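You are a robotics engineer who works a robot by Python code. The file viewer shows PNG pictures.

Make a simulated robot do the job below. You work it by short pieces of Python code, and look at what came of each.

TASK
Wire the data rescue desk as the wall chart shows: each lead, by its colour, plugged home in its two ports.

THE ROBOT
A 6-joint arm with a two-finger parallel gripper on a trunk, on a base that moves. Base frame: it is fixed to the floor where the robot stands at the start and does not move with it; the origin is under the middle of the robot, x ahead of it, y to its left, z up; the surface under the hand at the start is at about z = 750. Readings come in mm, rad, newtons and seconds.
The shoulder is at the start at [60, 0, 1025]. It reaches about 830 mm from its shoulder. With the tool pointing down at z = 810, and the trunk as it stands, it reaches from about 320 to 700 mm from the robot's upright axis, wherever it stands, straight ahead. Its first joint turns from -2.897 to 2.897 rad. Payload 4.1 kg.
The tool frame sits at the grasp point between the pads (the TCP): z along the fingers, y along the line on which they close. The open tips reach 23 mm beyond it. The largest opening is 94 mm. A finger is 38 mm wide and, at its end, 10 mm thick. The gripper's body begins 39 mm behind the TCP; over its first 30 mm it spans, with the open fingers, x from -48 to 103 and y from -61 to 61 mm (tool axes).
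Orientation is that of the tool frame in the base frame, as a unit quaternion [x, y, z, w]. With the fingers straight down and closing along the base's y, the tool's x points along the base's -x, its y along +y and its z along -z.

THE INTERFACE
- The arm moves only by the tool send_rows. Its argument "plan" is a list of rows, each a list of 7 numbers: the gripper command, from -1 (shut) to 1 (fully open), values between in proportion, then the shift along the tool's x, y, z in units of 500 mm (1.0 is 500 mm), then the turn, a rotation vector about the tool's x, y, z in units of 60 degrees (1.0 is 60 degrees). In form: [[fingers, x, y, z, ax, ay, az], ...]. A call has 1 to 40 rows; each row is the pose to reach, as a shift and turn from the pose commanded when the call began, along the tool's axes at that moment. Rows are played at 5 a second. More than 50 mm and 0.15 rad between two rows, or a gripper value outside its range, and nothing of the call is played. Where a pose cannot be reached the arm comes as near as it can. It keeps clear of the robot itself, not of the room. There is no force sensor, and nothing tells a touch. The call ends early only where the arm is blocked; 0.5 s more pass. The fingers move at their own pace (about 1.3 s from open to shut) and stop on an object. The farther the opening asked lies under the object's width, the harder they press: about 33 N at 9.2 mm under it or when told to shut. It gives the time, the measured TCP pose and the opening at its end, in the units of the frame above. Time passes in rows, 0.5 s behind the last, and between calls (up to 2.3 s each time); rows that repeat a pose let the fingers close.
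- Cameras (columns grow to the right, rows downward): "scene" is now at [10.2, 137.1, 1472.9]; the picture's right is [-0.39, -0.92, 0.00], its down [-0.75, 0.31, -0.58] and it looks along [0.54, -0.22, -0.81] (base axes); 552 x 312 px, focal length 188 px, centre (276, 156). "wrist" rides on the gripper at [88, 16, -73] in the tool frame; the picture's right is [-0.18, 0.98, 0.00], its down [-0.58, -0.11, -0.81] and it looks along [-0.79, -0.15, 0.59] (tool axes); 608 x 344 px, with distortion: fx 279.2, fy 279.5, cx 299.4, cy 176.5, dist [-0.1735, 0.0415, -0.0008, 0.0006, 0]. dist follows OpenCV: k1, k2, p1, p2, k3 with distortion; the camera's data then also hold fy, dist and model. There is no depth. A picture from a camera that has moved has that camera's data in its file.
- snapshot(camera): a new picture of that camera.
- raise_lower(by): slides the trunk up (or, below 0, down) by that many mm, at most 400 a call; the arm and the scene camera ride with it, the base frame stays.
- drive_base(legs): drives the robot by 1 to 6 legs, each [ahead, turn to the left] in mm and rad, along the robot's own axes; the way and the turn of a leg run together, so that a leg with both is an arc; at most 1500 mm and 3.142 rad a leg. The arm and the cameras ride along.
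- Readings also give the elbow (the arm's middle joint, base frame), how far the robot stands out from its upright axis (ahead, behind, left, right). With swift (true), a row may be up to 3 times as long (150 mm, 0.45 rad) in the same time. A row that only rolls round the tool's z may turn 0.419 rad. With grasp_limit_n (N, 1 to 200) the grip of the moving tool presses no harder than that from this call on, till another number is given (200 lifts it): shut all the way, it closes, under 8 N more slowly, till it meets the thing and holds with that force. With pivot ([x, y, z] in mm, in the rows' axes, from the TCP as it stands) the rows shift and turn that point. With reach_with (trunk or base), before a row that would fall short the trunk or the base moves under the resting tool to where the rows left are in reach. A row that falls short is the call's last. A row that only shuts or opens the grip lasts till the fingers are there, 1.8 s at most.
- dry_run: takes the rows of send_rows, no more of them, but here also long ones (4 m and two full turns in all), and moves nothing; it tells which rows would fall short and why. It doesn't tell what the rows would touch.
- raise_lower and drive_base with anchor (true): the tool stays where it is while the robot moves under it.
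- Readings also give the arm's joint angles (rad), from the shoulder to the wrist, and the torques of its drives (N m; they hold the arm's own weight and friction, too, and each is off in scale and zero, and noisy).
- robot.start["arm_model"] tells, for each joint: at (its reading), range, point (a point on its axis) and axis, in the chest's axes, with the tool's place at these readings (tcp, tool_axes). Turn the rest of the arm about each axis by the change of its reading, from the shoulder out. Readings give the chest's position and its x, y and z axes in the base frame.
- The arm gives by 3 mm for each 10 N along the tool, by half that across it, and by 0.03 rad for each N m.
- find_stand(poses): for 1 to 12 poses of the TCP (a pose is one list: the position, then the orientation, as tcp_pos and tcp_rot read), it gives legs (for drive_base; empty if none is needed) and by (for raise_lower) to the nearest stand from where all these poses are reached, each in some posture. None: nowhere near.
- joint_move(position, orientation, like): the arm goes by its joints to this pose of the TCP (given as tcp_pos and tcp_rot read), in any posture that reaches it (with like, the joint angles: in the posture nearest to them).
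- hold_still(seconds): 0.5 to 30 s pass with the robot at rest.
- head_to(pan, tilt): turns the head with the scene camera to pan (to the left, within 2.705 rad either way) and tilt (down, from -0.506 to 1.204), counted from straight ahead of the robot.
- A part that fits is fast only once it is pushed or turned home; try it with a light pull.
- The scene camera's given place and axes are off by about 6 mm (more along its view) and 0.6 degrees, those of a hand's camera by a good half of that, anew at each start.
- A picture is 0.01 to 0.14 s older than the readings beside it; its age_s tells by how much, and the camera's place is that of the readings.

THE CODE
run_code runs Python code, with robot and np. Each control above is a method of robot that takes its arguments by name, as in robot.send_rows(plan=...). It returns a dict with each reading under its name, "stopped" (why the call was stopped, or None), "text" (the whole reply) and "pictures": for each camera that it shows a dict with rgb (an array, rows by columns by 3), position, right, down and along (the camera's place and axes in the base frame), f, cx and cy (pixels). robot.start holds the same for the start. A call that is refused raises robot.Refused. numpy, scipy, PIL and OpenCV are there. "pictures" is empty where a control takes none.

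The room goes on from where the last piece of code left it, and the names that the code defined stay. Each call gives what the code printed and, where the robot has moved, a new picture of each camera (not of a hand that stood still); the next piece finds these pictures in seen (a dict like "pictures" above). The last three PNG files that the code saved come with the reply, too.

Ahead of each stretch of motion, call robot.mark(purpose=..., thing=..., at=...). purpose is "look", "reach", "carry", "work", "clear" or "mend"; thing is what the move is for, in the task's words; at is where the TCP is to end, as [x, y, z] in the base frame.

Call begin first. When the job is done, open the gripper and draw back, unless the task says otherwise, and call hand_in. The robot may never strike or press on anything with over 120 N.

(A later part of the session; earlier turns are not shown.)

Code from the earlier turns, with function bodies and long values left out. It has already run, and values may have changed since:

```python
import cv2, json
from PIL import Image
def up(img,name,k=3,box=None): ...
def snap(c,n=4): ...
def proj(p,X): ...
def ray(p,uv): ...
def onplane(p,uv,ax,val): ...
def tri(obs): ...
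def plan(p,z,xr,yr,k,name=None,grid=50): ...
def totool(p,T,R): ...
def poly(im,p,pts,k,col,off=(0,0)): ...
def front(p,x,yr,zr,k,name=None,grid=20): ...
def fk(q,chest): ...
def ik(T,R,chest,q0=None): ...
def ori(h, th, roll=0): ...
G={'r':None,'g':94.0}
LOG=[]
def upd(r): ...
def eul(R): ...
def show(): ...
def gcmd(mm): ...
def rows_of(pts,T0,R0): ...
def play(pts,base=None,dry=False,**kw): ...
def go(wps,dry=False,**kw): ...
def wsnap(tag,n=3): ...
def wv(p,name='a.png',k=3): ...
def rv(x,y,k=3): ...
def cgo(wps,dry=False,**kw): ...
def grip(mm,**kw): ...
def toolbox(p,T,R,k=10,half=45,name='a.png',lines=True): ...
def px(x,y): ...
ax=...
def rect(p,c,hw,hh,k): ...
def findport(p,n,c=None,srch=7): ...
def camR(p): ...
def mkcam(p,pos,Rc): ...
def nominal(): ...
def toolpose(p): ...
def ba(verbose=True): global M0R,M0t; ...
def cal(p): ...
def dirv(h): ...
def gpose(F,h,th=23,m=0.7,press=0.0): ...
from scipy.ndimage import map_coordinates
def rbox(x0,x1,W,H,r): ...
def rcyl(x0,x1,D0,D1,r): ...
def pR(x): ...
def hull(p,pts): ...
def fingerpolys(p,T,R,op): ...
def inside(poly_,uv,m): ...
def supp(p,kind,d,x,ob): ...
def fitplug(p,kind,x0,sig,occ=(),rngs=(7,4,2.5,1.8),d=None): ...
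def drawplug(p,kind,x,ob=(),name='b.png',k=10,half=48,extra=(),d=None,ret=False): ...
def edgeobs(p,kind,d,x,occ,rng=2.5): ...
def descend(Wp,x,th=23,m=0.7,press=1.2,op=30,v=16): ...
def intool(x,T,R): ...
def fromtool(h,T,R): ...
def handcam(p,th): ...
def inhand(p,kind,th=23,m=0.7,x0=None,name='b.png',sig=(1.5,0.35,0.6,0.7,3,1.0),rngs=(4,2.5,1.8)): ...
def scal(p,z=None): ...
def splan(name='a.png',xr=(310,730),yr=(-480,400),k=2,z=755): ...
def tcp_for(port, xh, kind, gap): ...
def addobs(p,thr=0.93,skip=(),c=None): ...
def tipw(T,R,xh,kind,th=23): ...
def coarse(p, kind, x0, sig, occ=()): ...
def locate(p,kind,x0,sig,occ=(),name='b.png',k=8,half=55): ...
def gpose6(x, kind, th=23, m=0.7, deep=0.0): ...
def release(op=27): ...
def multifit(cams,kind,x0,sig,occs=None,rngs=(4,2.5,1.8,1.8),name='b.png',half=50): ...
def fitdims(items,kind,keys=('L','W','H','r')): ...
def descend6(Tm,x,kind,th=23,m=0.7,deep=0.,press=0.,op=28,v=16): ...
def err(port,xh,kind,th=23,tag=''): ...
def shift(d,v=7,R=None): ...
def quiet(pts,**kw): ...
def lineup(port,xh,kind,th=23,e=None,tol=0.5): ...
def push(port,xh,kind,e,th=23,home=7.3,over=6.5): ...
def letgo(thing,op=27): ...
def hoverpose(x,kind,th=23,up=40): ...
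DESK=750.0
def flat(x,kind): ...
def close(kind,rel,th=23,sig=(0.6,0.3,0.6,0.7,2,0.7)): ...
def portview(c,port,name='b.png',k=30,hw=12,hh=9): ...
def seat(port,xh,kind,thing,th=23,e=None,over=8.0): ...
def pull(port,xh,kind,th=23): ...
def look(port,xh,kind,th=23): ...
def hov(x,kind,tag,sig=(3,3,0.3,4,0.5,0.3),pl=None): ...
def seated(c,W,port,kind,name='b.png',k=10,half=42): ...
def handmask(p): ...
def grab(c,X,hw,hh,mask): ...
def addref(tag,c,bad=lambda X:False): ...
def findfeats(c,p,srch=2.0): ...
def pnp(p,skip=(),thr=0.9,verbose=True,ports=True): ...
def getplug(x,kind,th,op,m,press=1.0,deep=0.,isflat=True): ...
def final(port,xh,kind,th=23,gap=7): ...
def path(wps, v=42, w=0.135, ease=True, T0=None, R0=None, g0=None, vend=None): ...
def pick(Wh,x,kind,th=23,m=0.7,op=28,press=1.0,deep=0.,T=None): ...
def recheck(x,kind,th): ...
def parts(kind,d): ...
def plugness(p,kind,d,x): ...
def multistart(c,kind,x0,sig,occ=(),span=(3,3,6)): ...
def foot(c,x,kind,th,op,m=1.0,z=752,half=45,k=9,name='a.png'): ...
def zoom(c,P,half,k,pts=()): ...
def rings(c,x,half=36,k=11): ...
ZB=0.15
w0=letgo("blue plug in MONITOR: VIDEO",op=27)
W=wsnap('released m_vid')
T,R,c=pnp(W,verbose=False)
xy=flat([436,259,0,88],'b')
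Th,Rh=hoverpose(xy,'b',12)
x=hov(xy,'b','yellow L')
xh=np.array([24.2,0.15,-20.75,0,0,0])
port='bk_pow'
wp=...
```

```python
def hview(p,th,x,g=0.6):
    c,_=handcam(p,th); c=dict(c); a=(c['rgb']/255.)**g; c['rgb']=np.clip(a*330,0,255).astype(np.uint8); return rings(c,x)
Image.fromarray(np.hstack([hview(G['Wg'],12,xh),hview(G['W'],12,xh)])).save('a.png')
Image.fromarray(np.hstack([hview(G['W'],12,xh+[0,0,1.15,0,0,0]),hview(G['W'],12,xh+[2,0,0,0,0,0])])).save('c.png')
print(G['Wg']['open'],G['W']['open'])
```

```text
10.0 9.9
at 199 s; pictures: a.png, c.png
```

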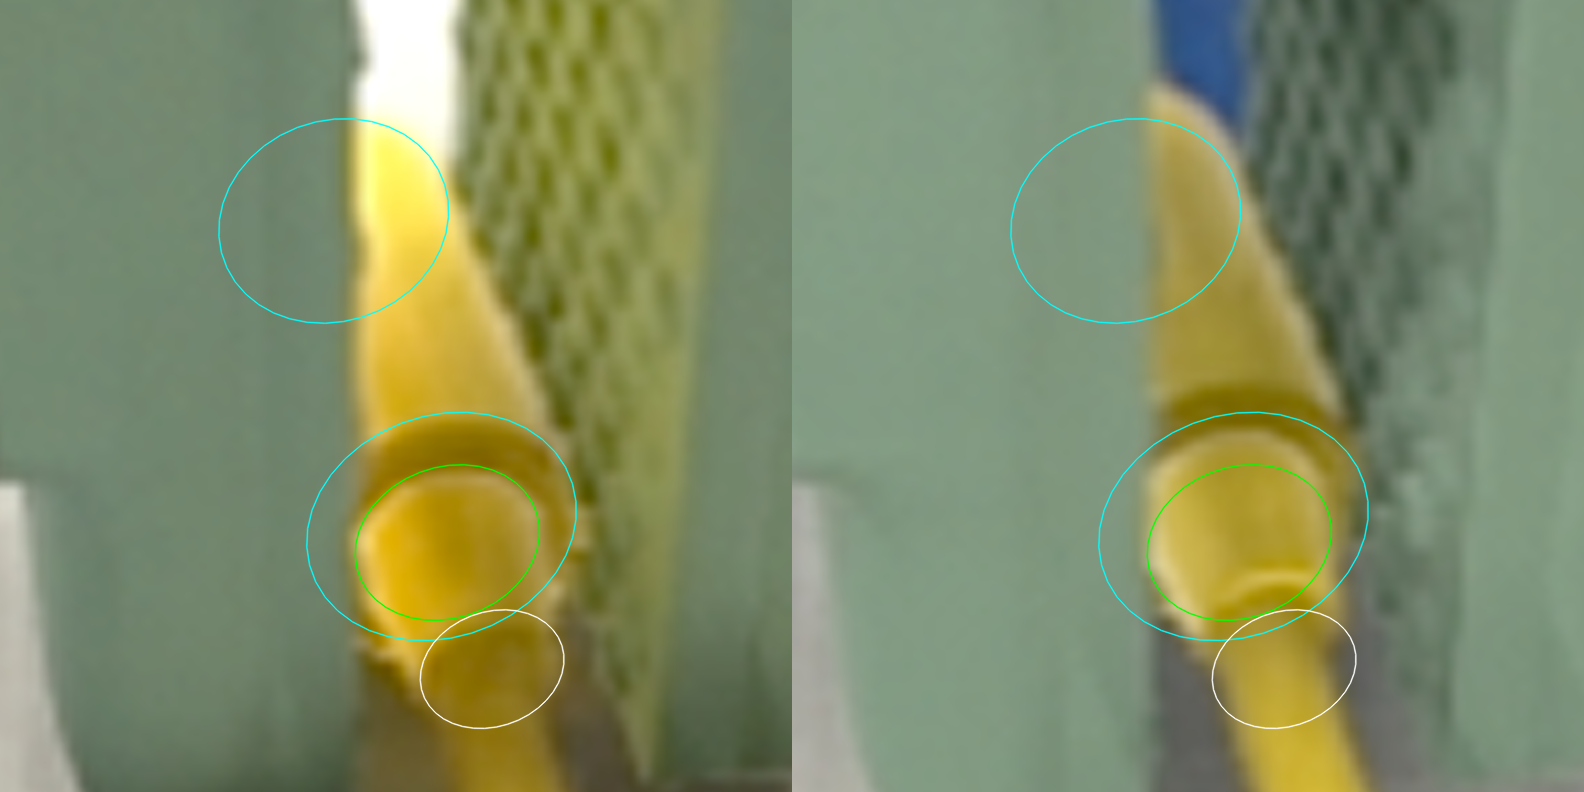

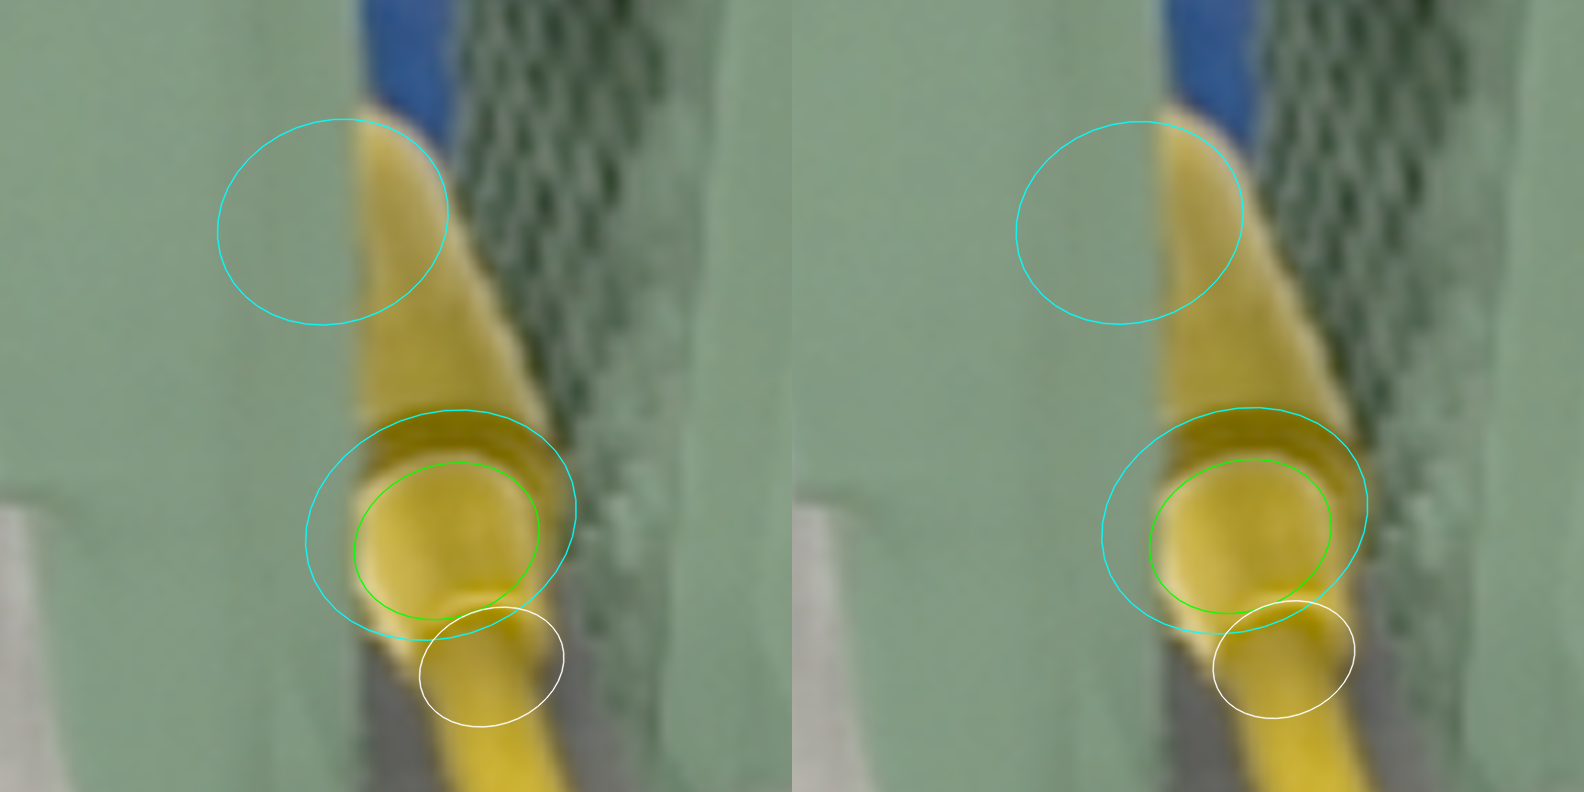

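```python
W2=wsnap('standoff again',4)
def prof(p,th,u,r_,x,span=4.5,yo=(-2.0,-0.3)):
    # colour profile across the top of a ring at u, as a function of height
    c,_=handcam(p,th); zs=np.arange(-span,span+0.01,0.1); out=[]
    for y in np.linspace(yo[0],yo[1],7):
        P=np.stack([zs*0+u,zs*0+y,np.sqrt(r_**2-y*y)+zs],1)+x[:3]; uv=proj(c,P)-0.5
        out.append(np.stack([map_coordinates(p['rgb'][...,k].astype(float),[uv[:,1],uv[:,0]],order=3) for k in range(3)],1))
    return zs,np.mean(out,0)
import matplotlib; matplotlib.use('Agg'); import matplotlib.pyplot as plt
fig,ax=plt.subplots(1,3,figsize=(15,5))
for j,(u,r_) in enumerate(((-1,5.6),(-27.65,3.8),(-36,2.8))):
    for p,ls in((G['Wg'],'-'),(G['W'],'--'),(W2,':')):
        zs,v=prof(p,12,u,r_,xh)
        for k,col in enumerate('rgb'): ax[j].plot(zs,v[:,k]/v[:,0].mean(),col+ls)
    ax[j].grid()
fig.savefig('a.png',dpi=90)
```

```text
Traceback (most recent call last):
  File "code115", line 9, in <module>
    import matplotlib; matplotlib.use('Agg'); import matplotlib.pyplot as plt
    ^^^^^^^^^^^^^^^^^
ModuleNotFoundError: No module named 'matplotlib'
at 199 s; pictures: none, as the robot has not moved
```

```python
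def strips(ps,th,x,name='a.png'):
    cols=[]
    for (u,r_) in ((-1,5.6),(-27.65,3.8),(-36,2.8)):
        for p in ps:
            zs,v=prof(p,th,u,r_,x); v=(v/v.max())**0.8*255
            cols.append(np.repeat(np.repeat(v[::-1,None],70,1),7,0))
        cols.append(np.zeros((cols[-1].shape[0],20,3)))
    im=np.hstack(cols).astype(np.uint8).copy()
    for z in range(-4,5):
        j=int((4.5-z)*70+3); cv2.line(im,(0,j),(im.shape[1],j),(255,0,0),1); cv2.putText(im,str(z),(2,j-2),0,0.5,(255,0,0),1)
    Image.fromarray(im).save(name)
strips([G['Wg'],G['W'],W2],12,xh)
```

```text
code116:5: RuntimeWarning: invalid value encountered in power
  zs,v=prof(p,th,u,r_,x); v=(v/v.max())**0.8*255
code116:8: RuntimeWarning: invalid value encountered in cast
  im=np.hstack(cols).astype(np.uint8).copy()
at 199 s; pictures: a.png
```

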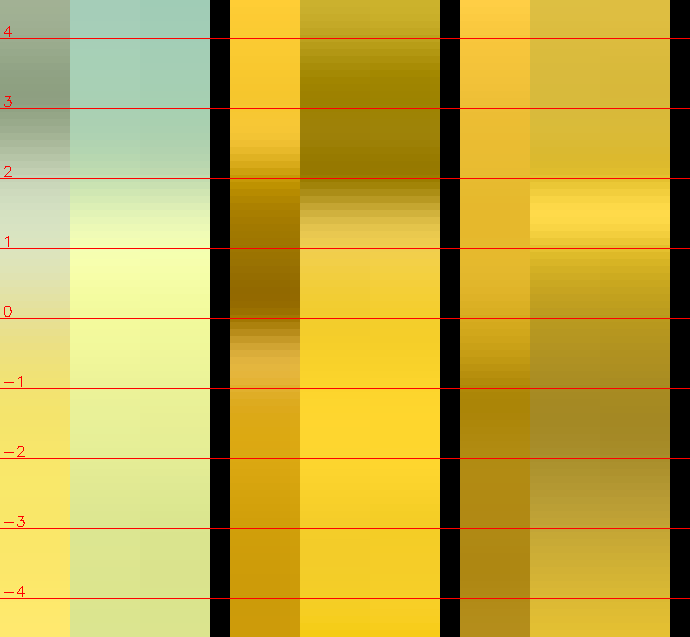

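```python
xh=np.array([24.3,0.15,-19.0,0,0,0])
robot.mark(purpose="work",thing="yellow plug in BACKUP DRIVE: POWER",at=list(tcp_for(port,xh,'b',-8.3)))
e=err(port,xh,'b',12,'standoff'); e=lineup(port,xh,'b',12,e,tol=0.5)
strips([G['Wg'],G['W']],12,xh)
if abs(e[1])<0.6 and abs(e[2]-ZB)<0.6:
    shift([-e[0]+3.5,-0.8*e[1],0.8*(ZB-e[2])],v=3); e=err(port,xh,'b',12,'entered')
Image.fromarray(hview(G['W'],12,xh)).save('b.png')
```

```text
standoff tip-port [-6.27  0.62  2.35] ang [0.08 0.29 0.03] T-cmd [0.54 1.87 0.43] tau [-0.07, -30.62, -0.27, -4.66, -0.24, -0.41, 0.03]
lined tip-port [-3.49 -0.08  1.07] ang [0.06 0.29 0.06] T-cmd [-0.45  1.79  1.35] tau [-1.47, -28.97, -0.28, -5.11, 0.0, -0.7, -0.03]
lined tip-port [-1.02 -0.07  0.68] ang [ 0.01  0.4  -0.03] T-cmd [-0.3   1.78  1.82] tau [-0.53, -28.83, -0.35, -5.28, -0.07, -1.01, -0.02]
lined tip-port [-0.61 -0.07  0.45] ang [-0.01  0.52 -0.  ] T-cmd [0.07 1.71 2.05] tau [-2.67, -27.76, -0.2, -4.47, 0.25, -0.85, -0.09]
entered tip-port [ 1.86 -0.13  0.18] ang [-0.05  0.23 -0.1 ] T-cmd [-1.47  1.65  2.18] tau [-0.19, -27.52, -0.28, -5.77, -0.22, -2.03, -0.1]
at 201 s; pictures: scene, wrist, a.png, b.png
```

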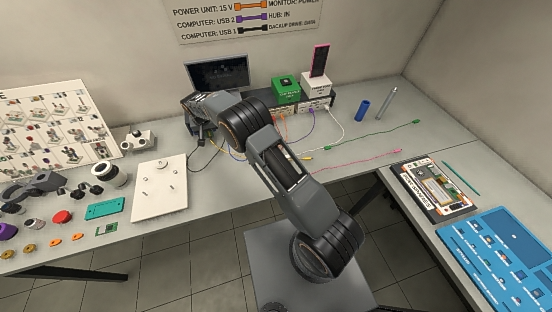

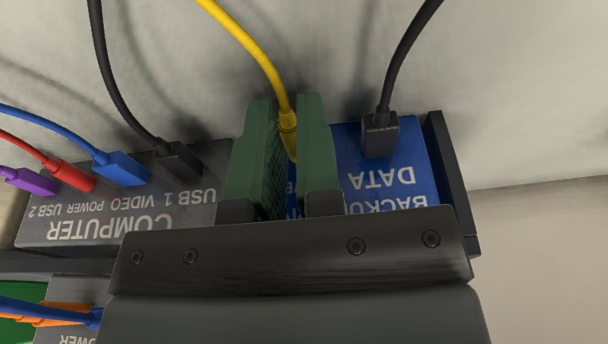

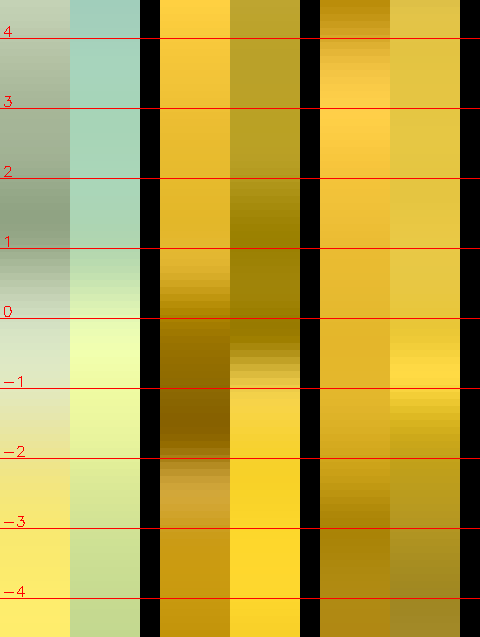

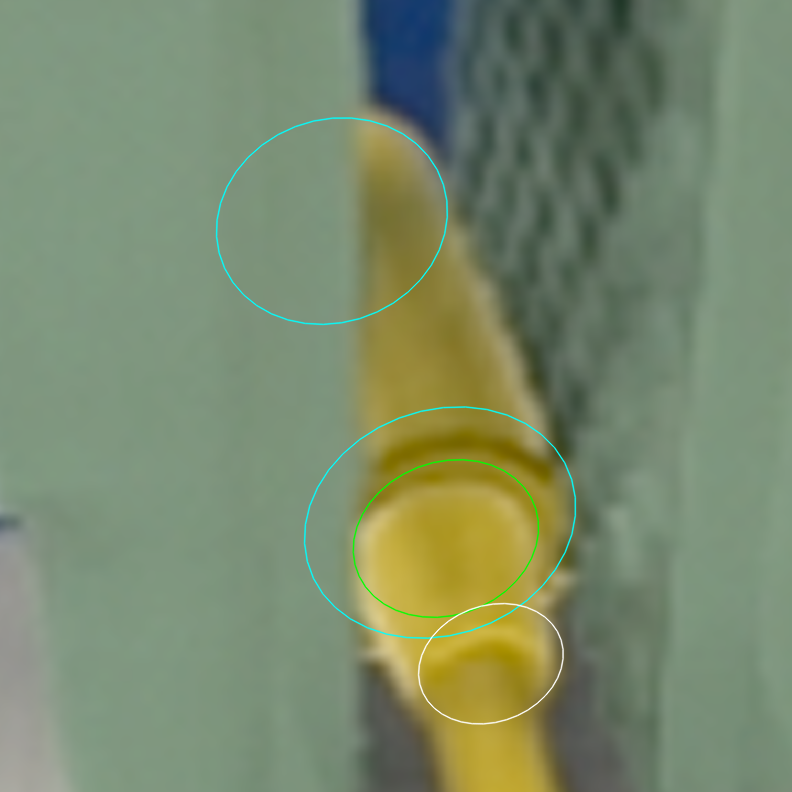

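```python
ps=[G['Wg']]+LOG[-5:]
for p in ps: print(p['tag'],p['T'],p['open'],eul(p['R']))
Image.fromarray(np.hstack([hview(p,12,xh)[:,280:620] for p in ps])).save('a.png')
wv(LOG[-1],'c.png',2)
```

```text
grip [433.7 232.6 776.6] 10.0 [88.3  12.09  0.1 ]
standoff bk_pow [650.7 257.2 791.9] 9.9 [-0.01 12.29 -0.11]
lined bk_pow [652.6 256.9 791.5] 9.9 [-0.   12.29  0.  ]
lined bk_pow [654.9 257.  790.2] 9.9 [-0.13 12.29 -0.1 ]
lined bk_pow [655.2 257.  789.9] 9.9 [-0.01 12.52 -0.11]
entered bk_pow [658.2 256.4 791. ] 9.9 [-0.01 12.17 -0.11]
at 201 s; pictures: c.png
```

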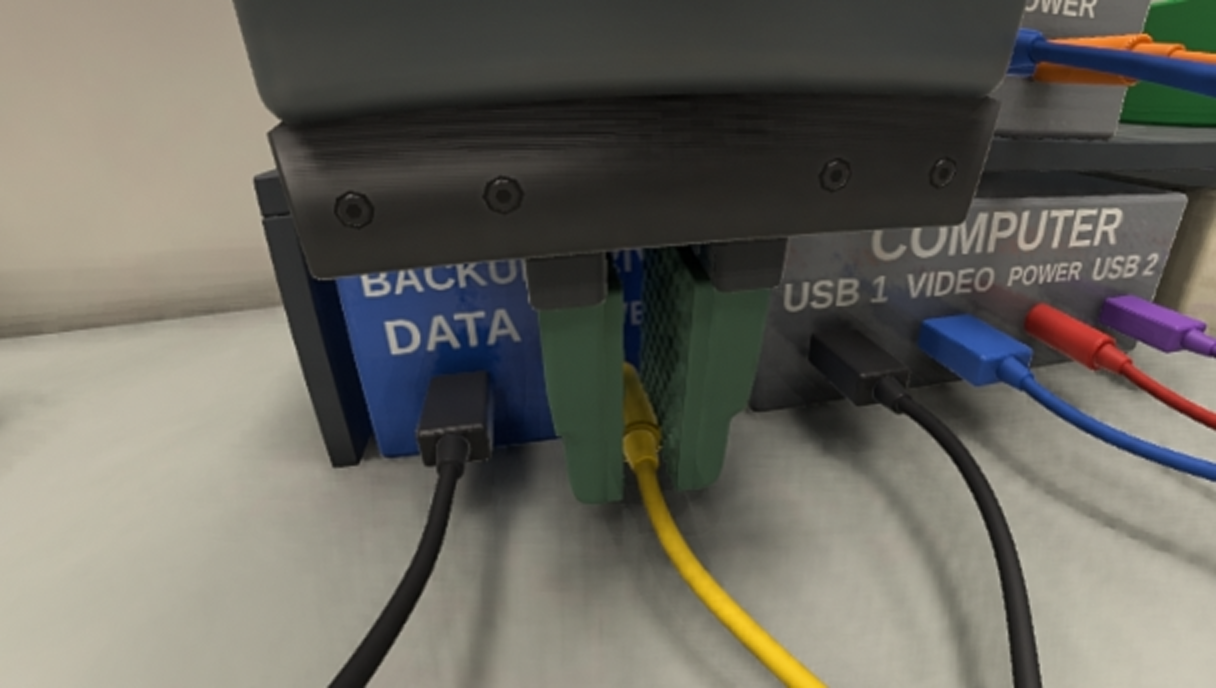

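```python
Image.fromarray(np.hstack([hview(p,12,xh)[:,335:595] for p in ps])).save('a.png')
```

```text
at 201 s; pictures: a.png
```

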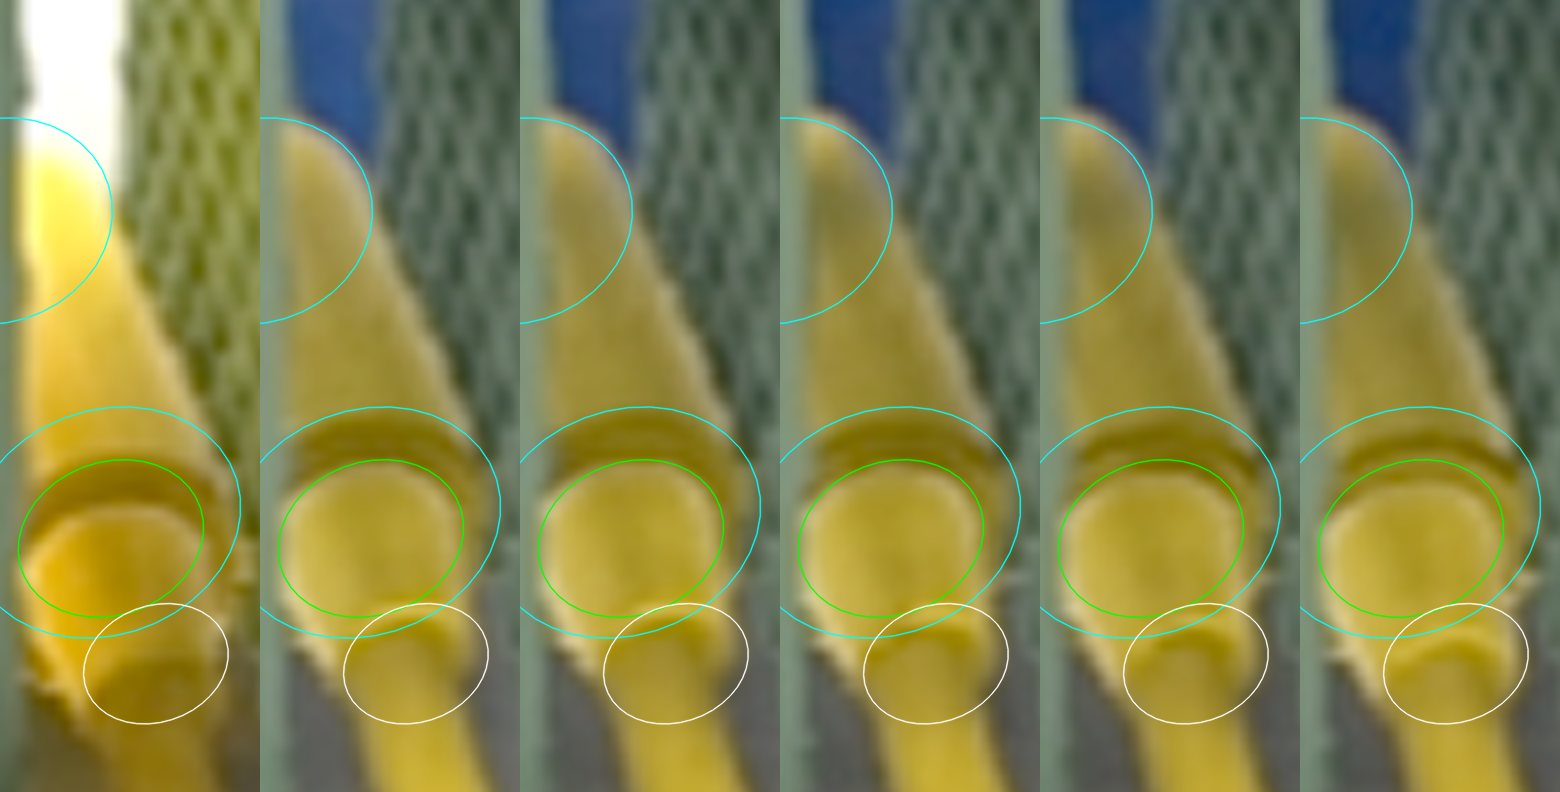

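```python
shift([0,0,3.2],v=3); e=err(port,xh,'b',12,'raised')
ps=[G['Wg']]+[LOG[-6]]+LOG[-3:]
Image.fromarray(np.hstack([hview(p,12,xh)[:,320:610] for p in ps])).save('a.png')
```

```text
raised tip-port [ 2.55 -0.13 -0.1 ] ang [-0.11 -0.14 -0.21] T-cmd [-0.66  1.71 -1.08] tau [-1.09, -33.64, -0.29, -7.11, -0.03, -2.11, -0.15]
at 202 s; pictures: scene, wrist, a.png
```

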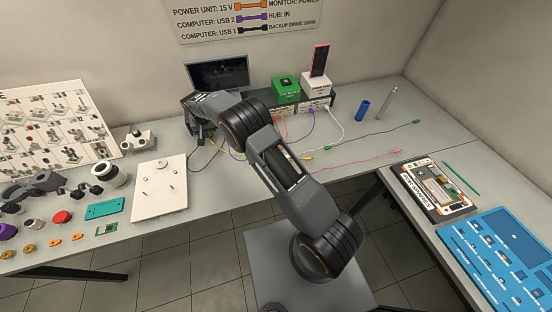

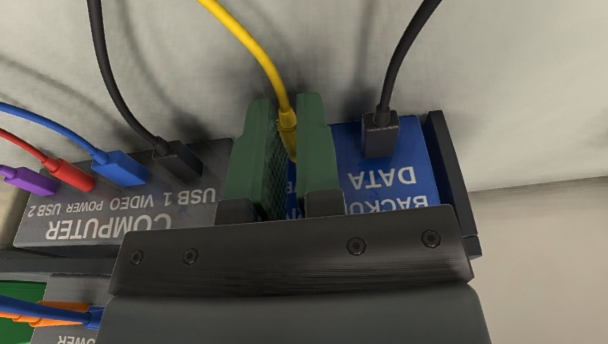

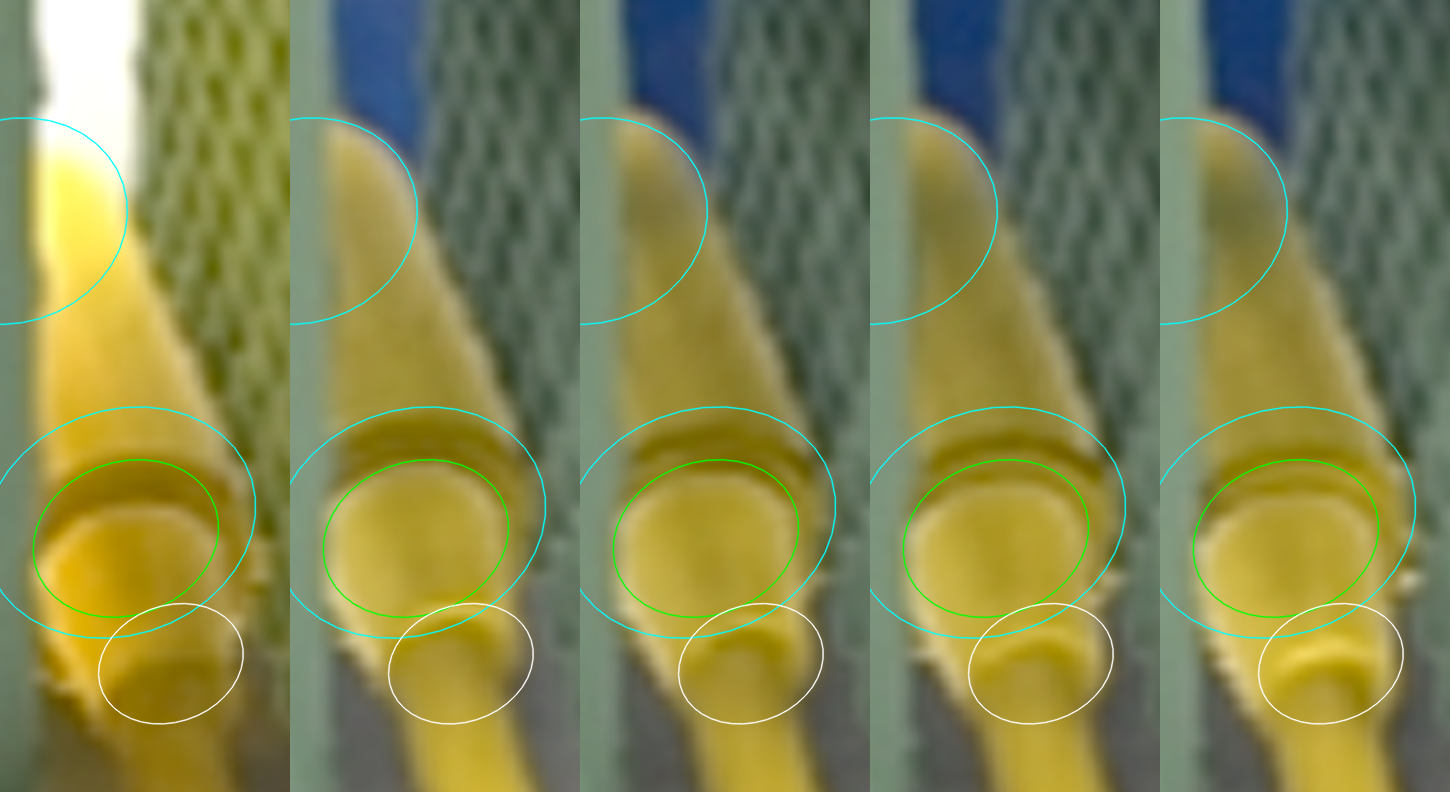

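```python
robot.mark(purpose="mend",thing="yellow plug",at=list(G['cT']+[-10,0,0]))
shift([-10,0,0],v=5); e=err(port,xh,'b',12,'backed')
ps=[G['Wg']]+[LOG[-7]]+LOG[-3:]
Image.fromarray(np.hstack([hview(p,12,xh)[:,320:610] for p in ps])).save('a.png'); wv(LOG[-1],'c.png',2)
```

```text
backed tip-port [-5.94  0.73  2.01] ang [0.17 0.4  0.09] T-cmd [0.67 2.32 0.72] tau [0.17, -29.63, -0.27, -4.95, -0.06, -0.21, -0.04]
at 203 s; pictures: scene, wrist, a.png, c.png
```

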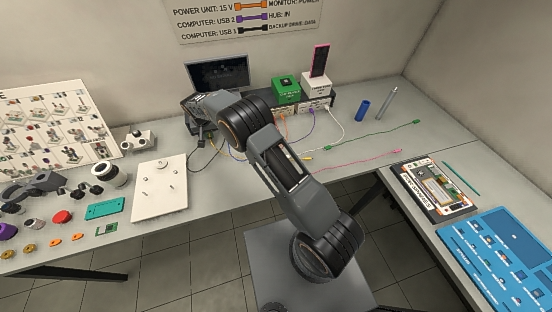

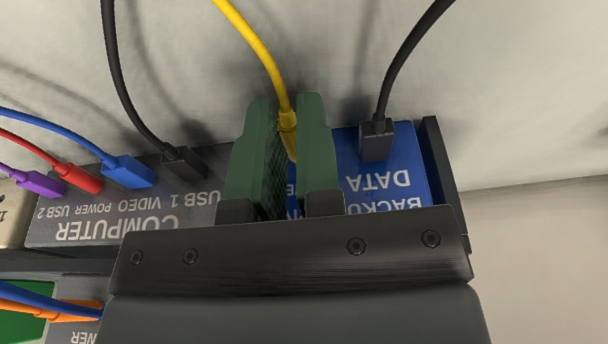

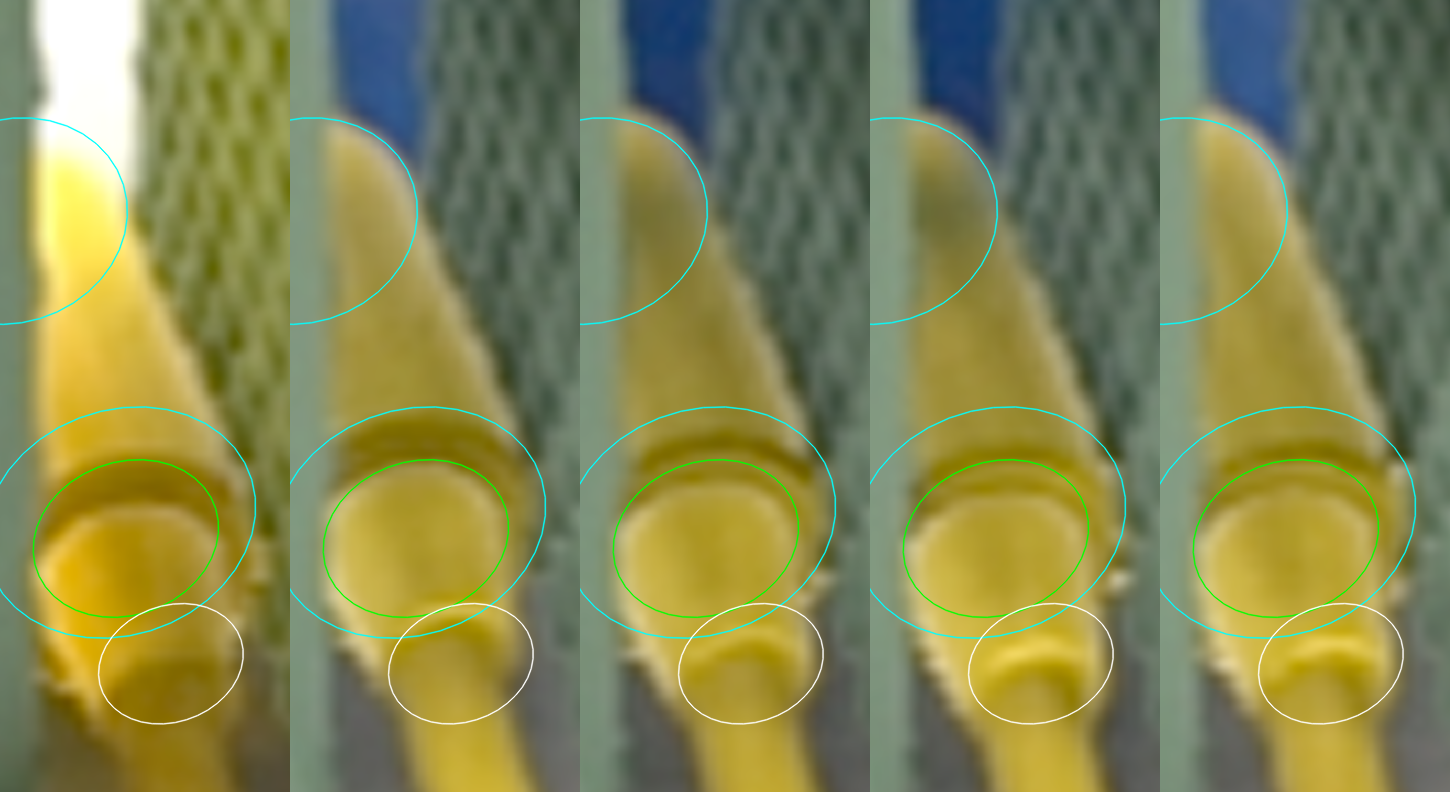

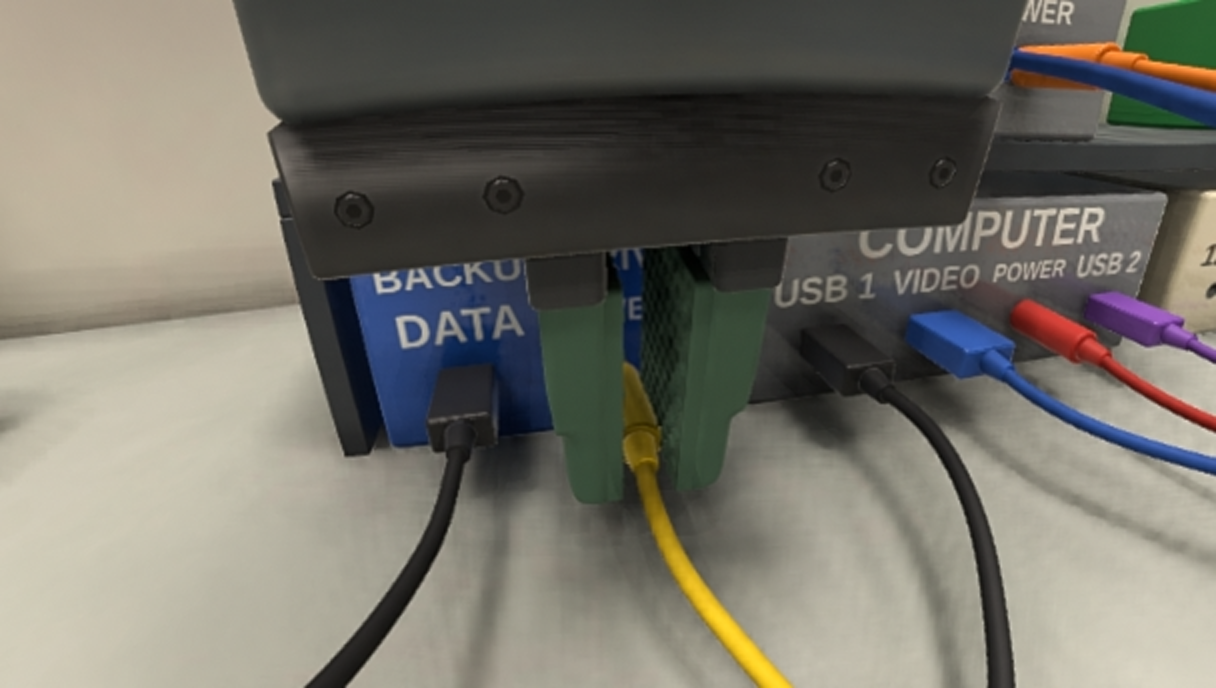

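```python
Rg=G['cR']; c0=G['cT'].copy(); d=G['T']-G['cT']
tg=np.array([634,255.5,776.0])
robot.mark(purpose="mend",thing="yellow plug",at=list(tg))
pts=path([(np.array([637,255.5,c0[2]-3]),Rg,0),(tg+[0,0,5],Rg,0),(tg,Rg,0)],T0=c0,R0=Rg,v=10)
pts+=[(tg,Rg,19)]
quiet(pts); print(G['T']-G['cT'],G['r']['joint torques'])
Wt=wsnap('tmp',1); T,R=toolpose(Wt); print(T)
G['Wh']=Wt; c=cal(Wt)
x,ob=multistart(c,'b',np.r_[T[0]+24.5,T[1],DESK+5.75,0,0,0],(3,2,0.25,4,0.5,0.01),fingerpolys(c,T,R,Wt['open']),span=(3,2,5))
print('rel',ori(0,12)@R.T@(x[:3]-T)); drawplug(c,'b',x,ob,'b.png',k=9,half=42)
```

```text
[1.2 1.9 0.1] [0.29, -27.39, -0.28, -4.34, -0.1, -0.16, -0.04]
[635.35 257.08 776.65]
plug [661.75 258.33 755.85   3.24   0.09  -0.  ] sd [0.45 0.11 0.23 0.33 0.45 0.01] rms 0.32 n 70
rel [ 26.31   1.23 -20.92]
at 205 s; pictures: scene, wrist, b.png
```

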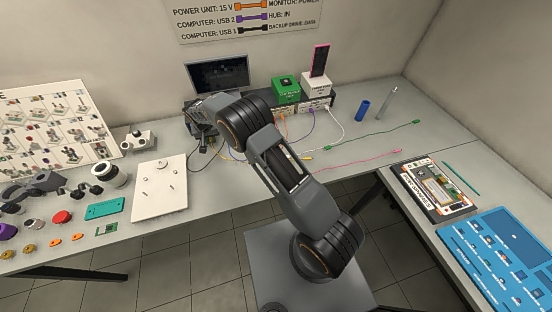

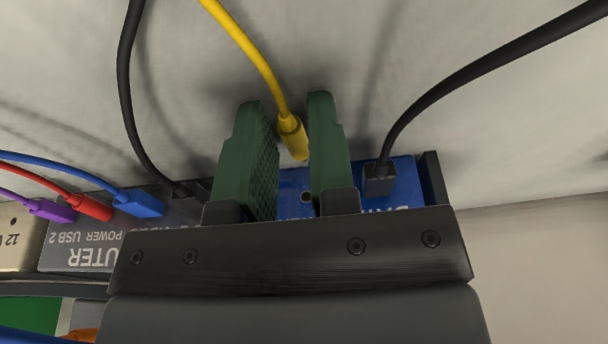

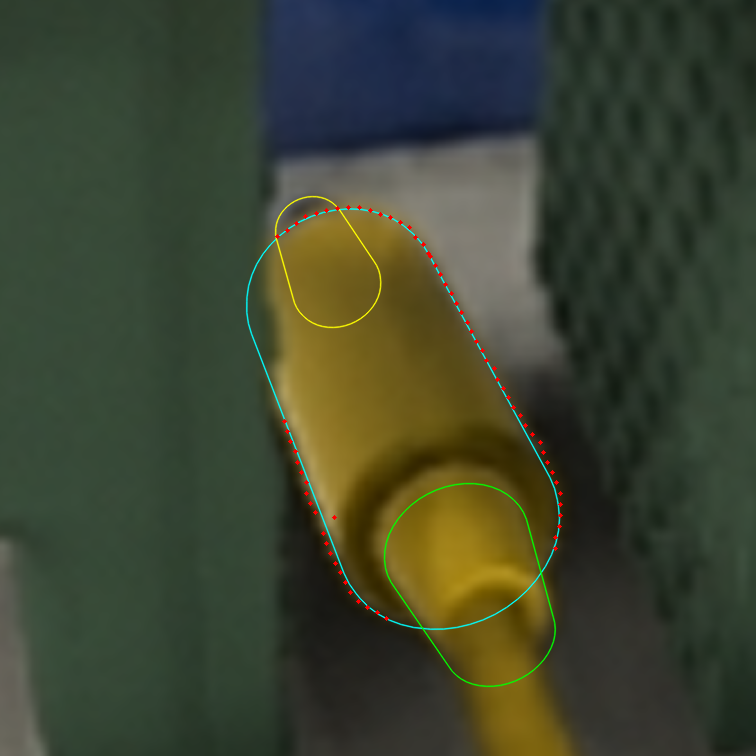

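```python
quiet([(G['cT']+[2.6,0.3,-0.5],Rg,19)])
rel=recheck(flat(x,'b'),'b',12)
xh=close('b',np.array([rel[0],0,rel[2]]),12,sig=(0.4,0.25,0.5,0.6,0.8,0.01)); print(G['T'],G['T']-G['cT'])
xg=xh.copy(); xg[1]=0.15
robot.mark(purpose="carry",thing="yellow plug to BACKUP DRIVE: POWER",at=list(tcp_for(port,xh,'b',5)))
Tst=tcp_for(port,xg,'b',5)-[0.5,1.8,0.6]
cgo([(G['cT']+[1,0,10],Rg,0),(Tst+[-6,0,0],Rg,0),(Tst,Rg,0)],v=14)
e=err(port,xg,'b',12,'standoff')
Image.fromarray(np.hstack([hview(p,12,xg)[:,200:700] for p in (G['Wg'],G['W'])])).save('a.png')
```

```text
T [637.82 258.27 776.31] plug [661.58 259.37 756.04   5.2   -0.31  -0.06] rel [ 23.71   1.03 -20.32] rms 0.33
opening 9.9
in hand [ 23.71   0.16 -20.41  -0.01   0.     0.  ] (expected [ 23.71   0.1  -20.32] ) sd [0.38 0.22 0.28 0.6  0.8  0.01] rms 0.25 n 6
[638.7 257.7 777.3] [2.1 1.9 1.8]
t 206.9 tcp [652.9, 258.0, 790.3] h/tilt/roll [ 0.23 12.17 -0.02] open 9.9 q [-0.459, 0.923, 0.0, 1.166, -0.122, 0.866, 0.525] chest [34.5, -0.6, 940.2] stopped None
standoff tip-port [-3.45  0.9  -0.36] ang [0.21 0.16 0.05] T-cmd [1.99 2.56 0.15] tau [0.3, -30.05, -0.4, -4.53, -0.16, -0.42, 0.04]
at 207 s; pictures: scene, wrist, b.png, a.png
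```

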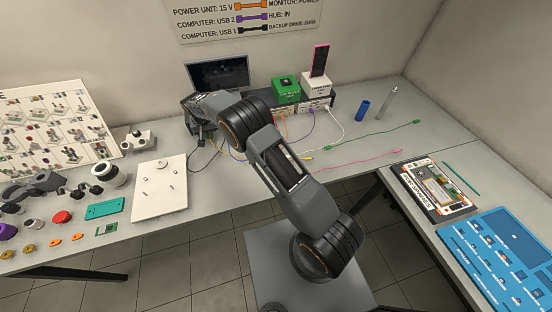

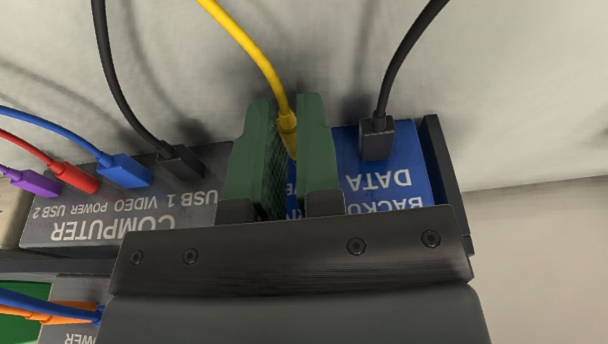

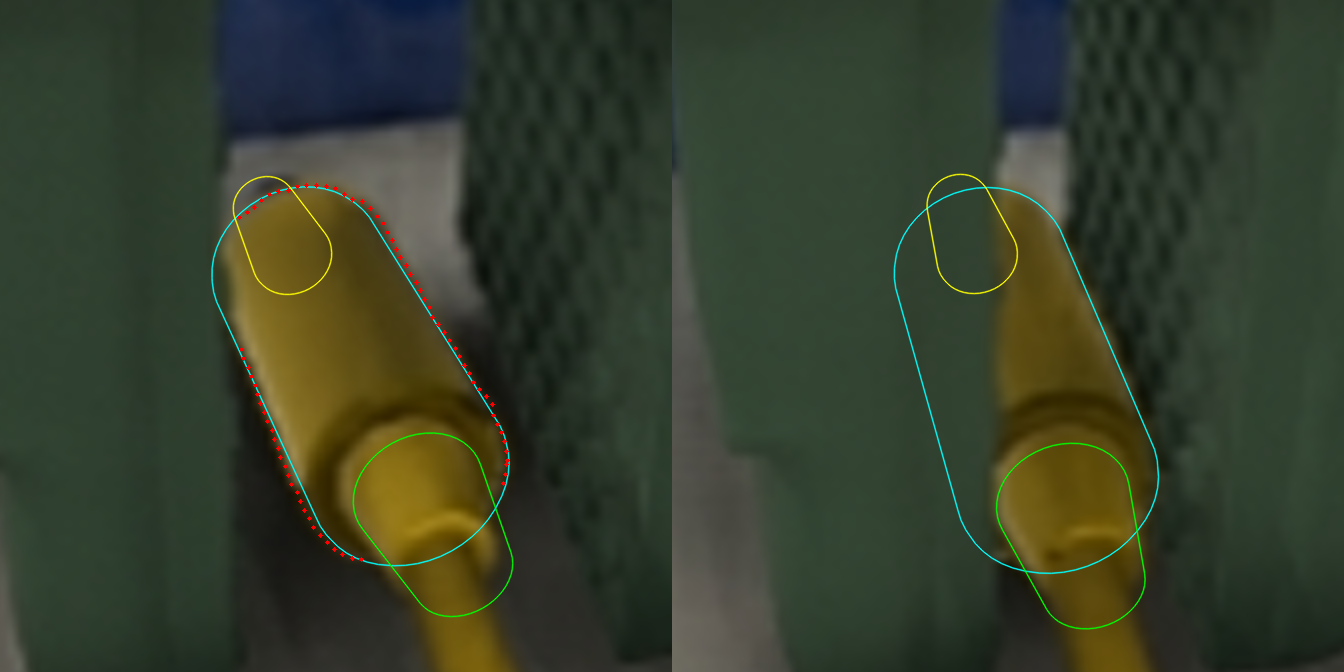

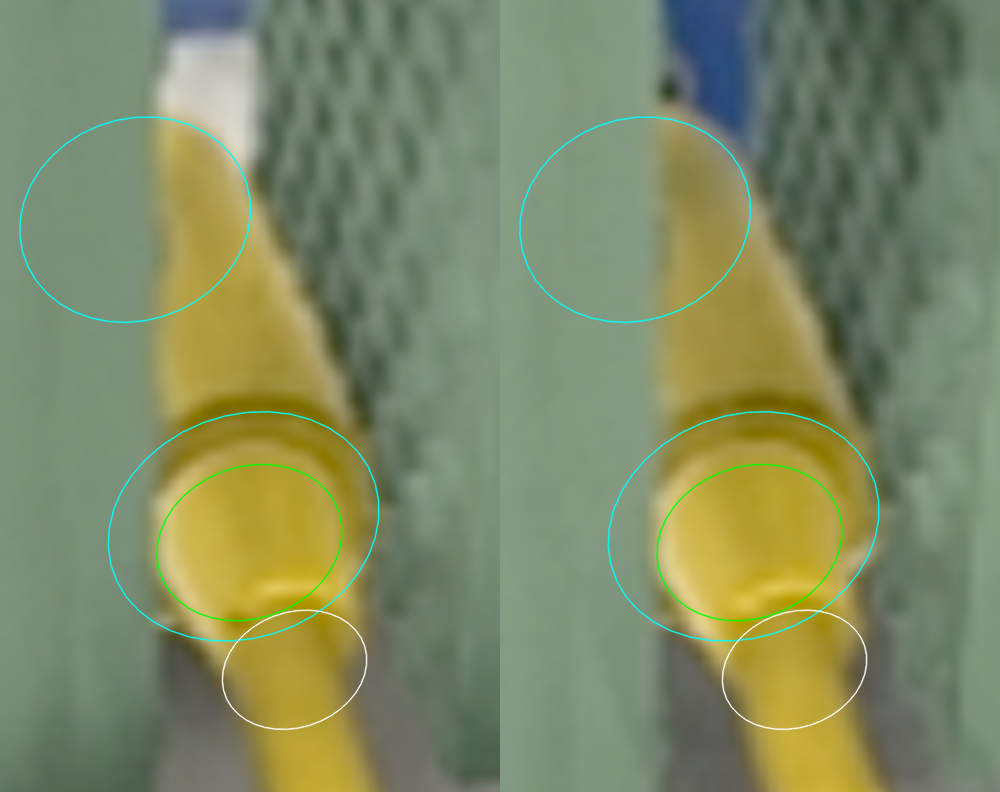

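```python
xh=np.array([24.6,0.15,-20.25,0,-0.8,0])
robot.mark(purpose="work",thing="yellow plug in BACKUP DRIVE: POWER",at=list(tcp_for(port,xh,'b',-8.3)))
e=err(port,xh,'b',12,'standoff'); e=lineup(port,xh,'b',12,e,tol=0.45)
if abs(e[1])<0.6 and abs(e[2]-ZB)<0.6:
    shift([-e[0]+5,-0.8*e[1],0.8*(ZB-e[2])],v=3); e=err(port,xh,'b',12,'entered')
Image.fromarray(np.hstack([hview(p,12,xh)[:,320:610] for p in [G['Wg']]+LOG[-3:]])).save('a.png')
```

```text
standoff tip-port [-2.57  0.9  -0.32] ang [ 0.22 -0.65  0.05] T-cmd [1.99 2.56 0.15] tau [0.3, -30.05, -0.4, -4.53, -0.16, -0.42, 0.04]
lined tip-port [-3.05 -0.06  0.46] ang [ 0.25 -0.56  0.07] T-cmd [1.42 2.48 0.42] tau [0.34, -30.0, -0.29, -4.66, -0.02, -0.23, -0.03]
entered tip-port [ 2.45 -0.17  0.14] ang [ 0.17 -0.94 -0.02] T-cmd [-1.    2.4   0.56] tau [1.55, -29.83, -0.14, -5.65, -0.55, -1.2, 0.02]
at 208 s; pictures: scene, wrist, a.png
```

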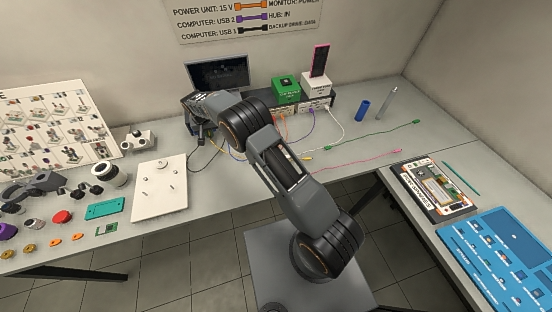

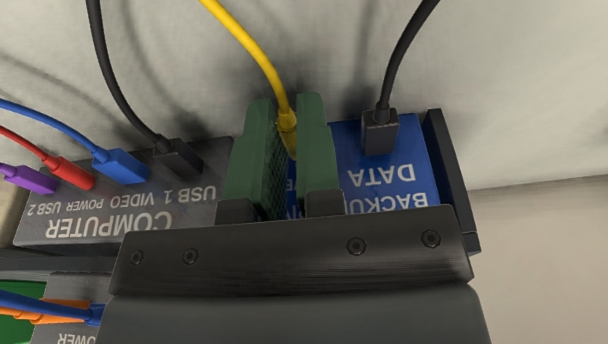

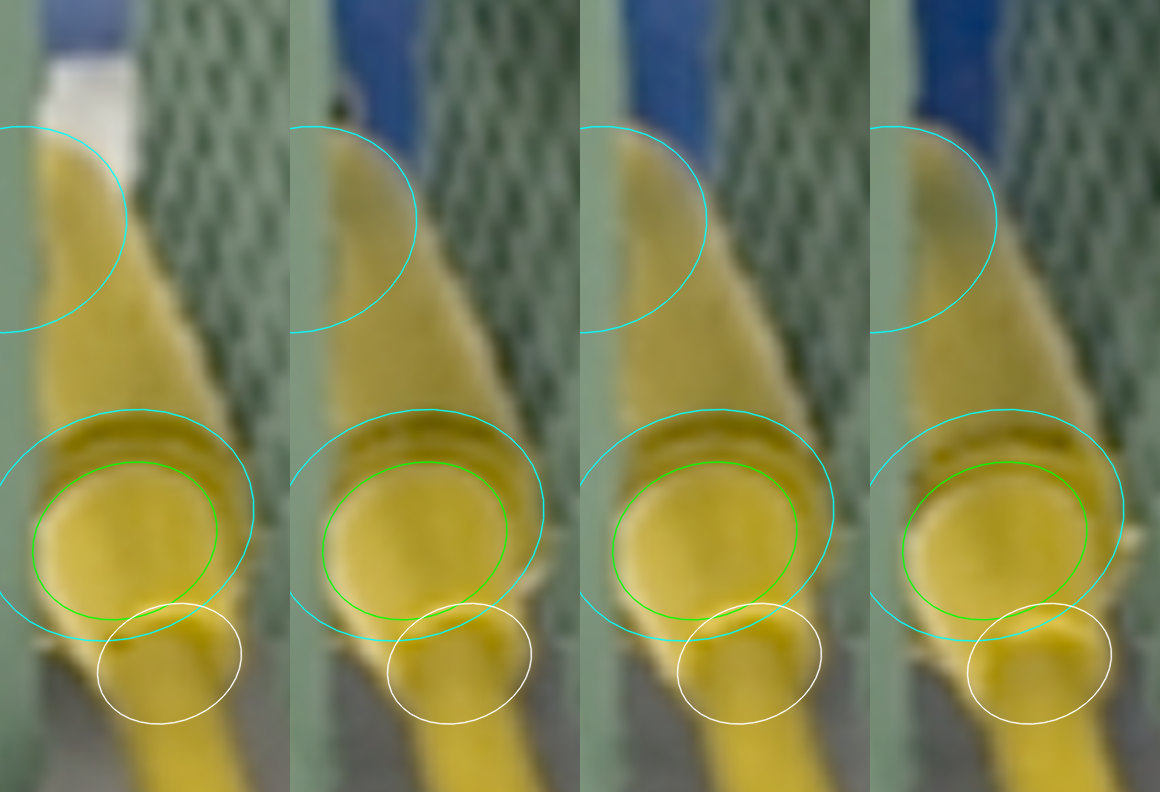

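```python
xh=np.array([24.6,0.15,-20.3,0,0,0])
shift([8.3-e[0]+8.0-2.0,0,0.3],v=3); G['over']=8.0
e=err(port,xh,'b',12,'pushed'); Wp=G['W']
if e[0]>6.3:
    shift([-(G['cT'][0]-G['T'][0])-3.3,0,0],v=5); e2=err(port,xh,'b',12,'pulled')
Image.fromarray(np.hstack([hview(p,12,xh)[:,320:610] for p in [G['Wg']]+LOG[-3:]])).save('a.png')
```

```text
pushed tip-port [ 9.27 -0.18 -0.34] ang [ 0.08 -0.97 -0.11] T-cmd [-5.73  2.47  0.19] tau [6.48, -34.25, -0.29, -8.54, -1.68, -4.53, -0.16]
pulled tip-port [ 9.23 -0.23 -0.24] ang [0.22 0.17 0.12] T-cmd [ 2.77  2.26 -0.36] tau [0.98, -31.96, -0.3, -4.55, -0.24, 0.46, 0.03]
at 211 s; pictures: scene, wrist, a.png
```

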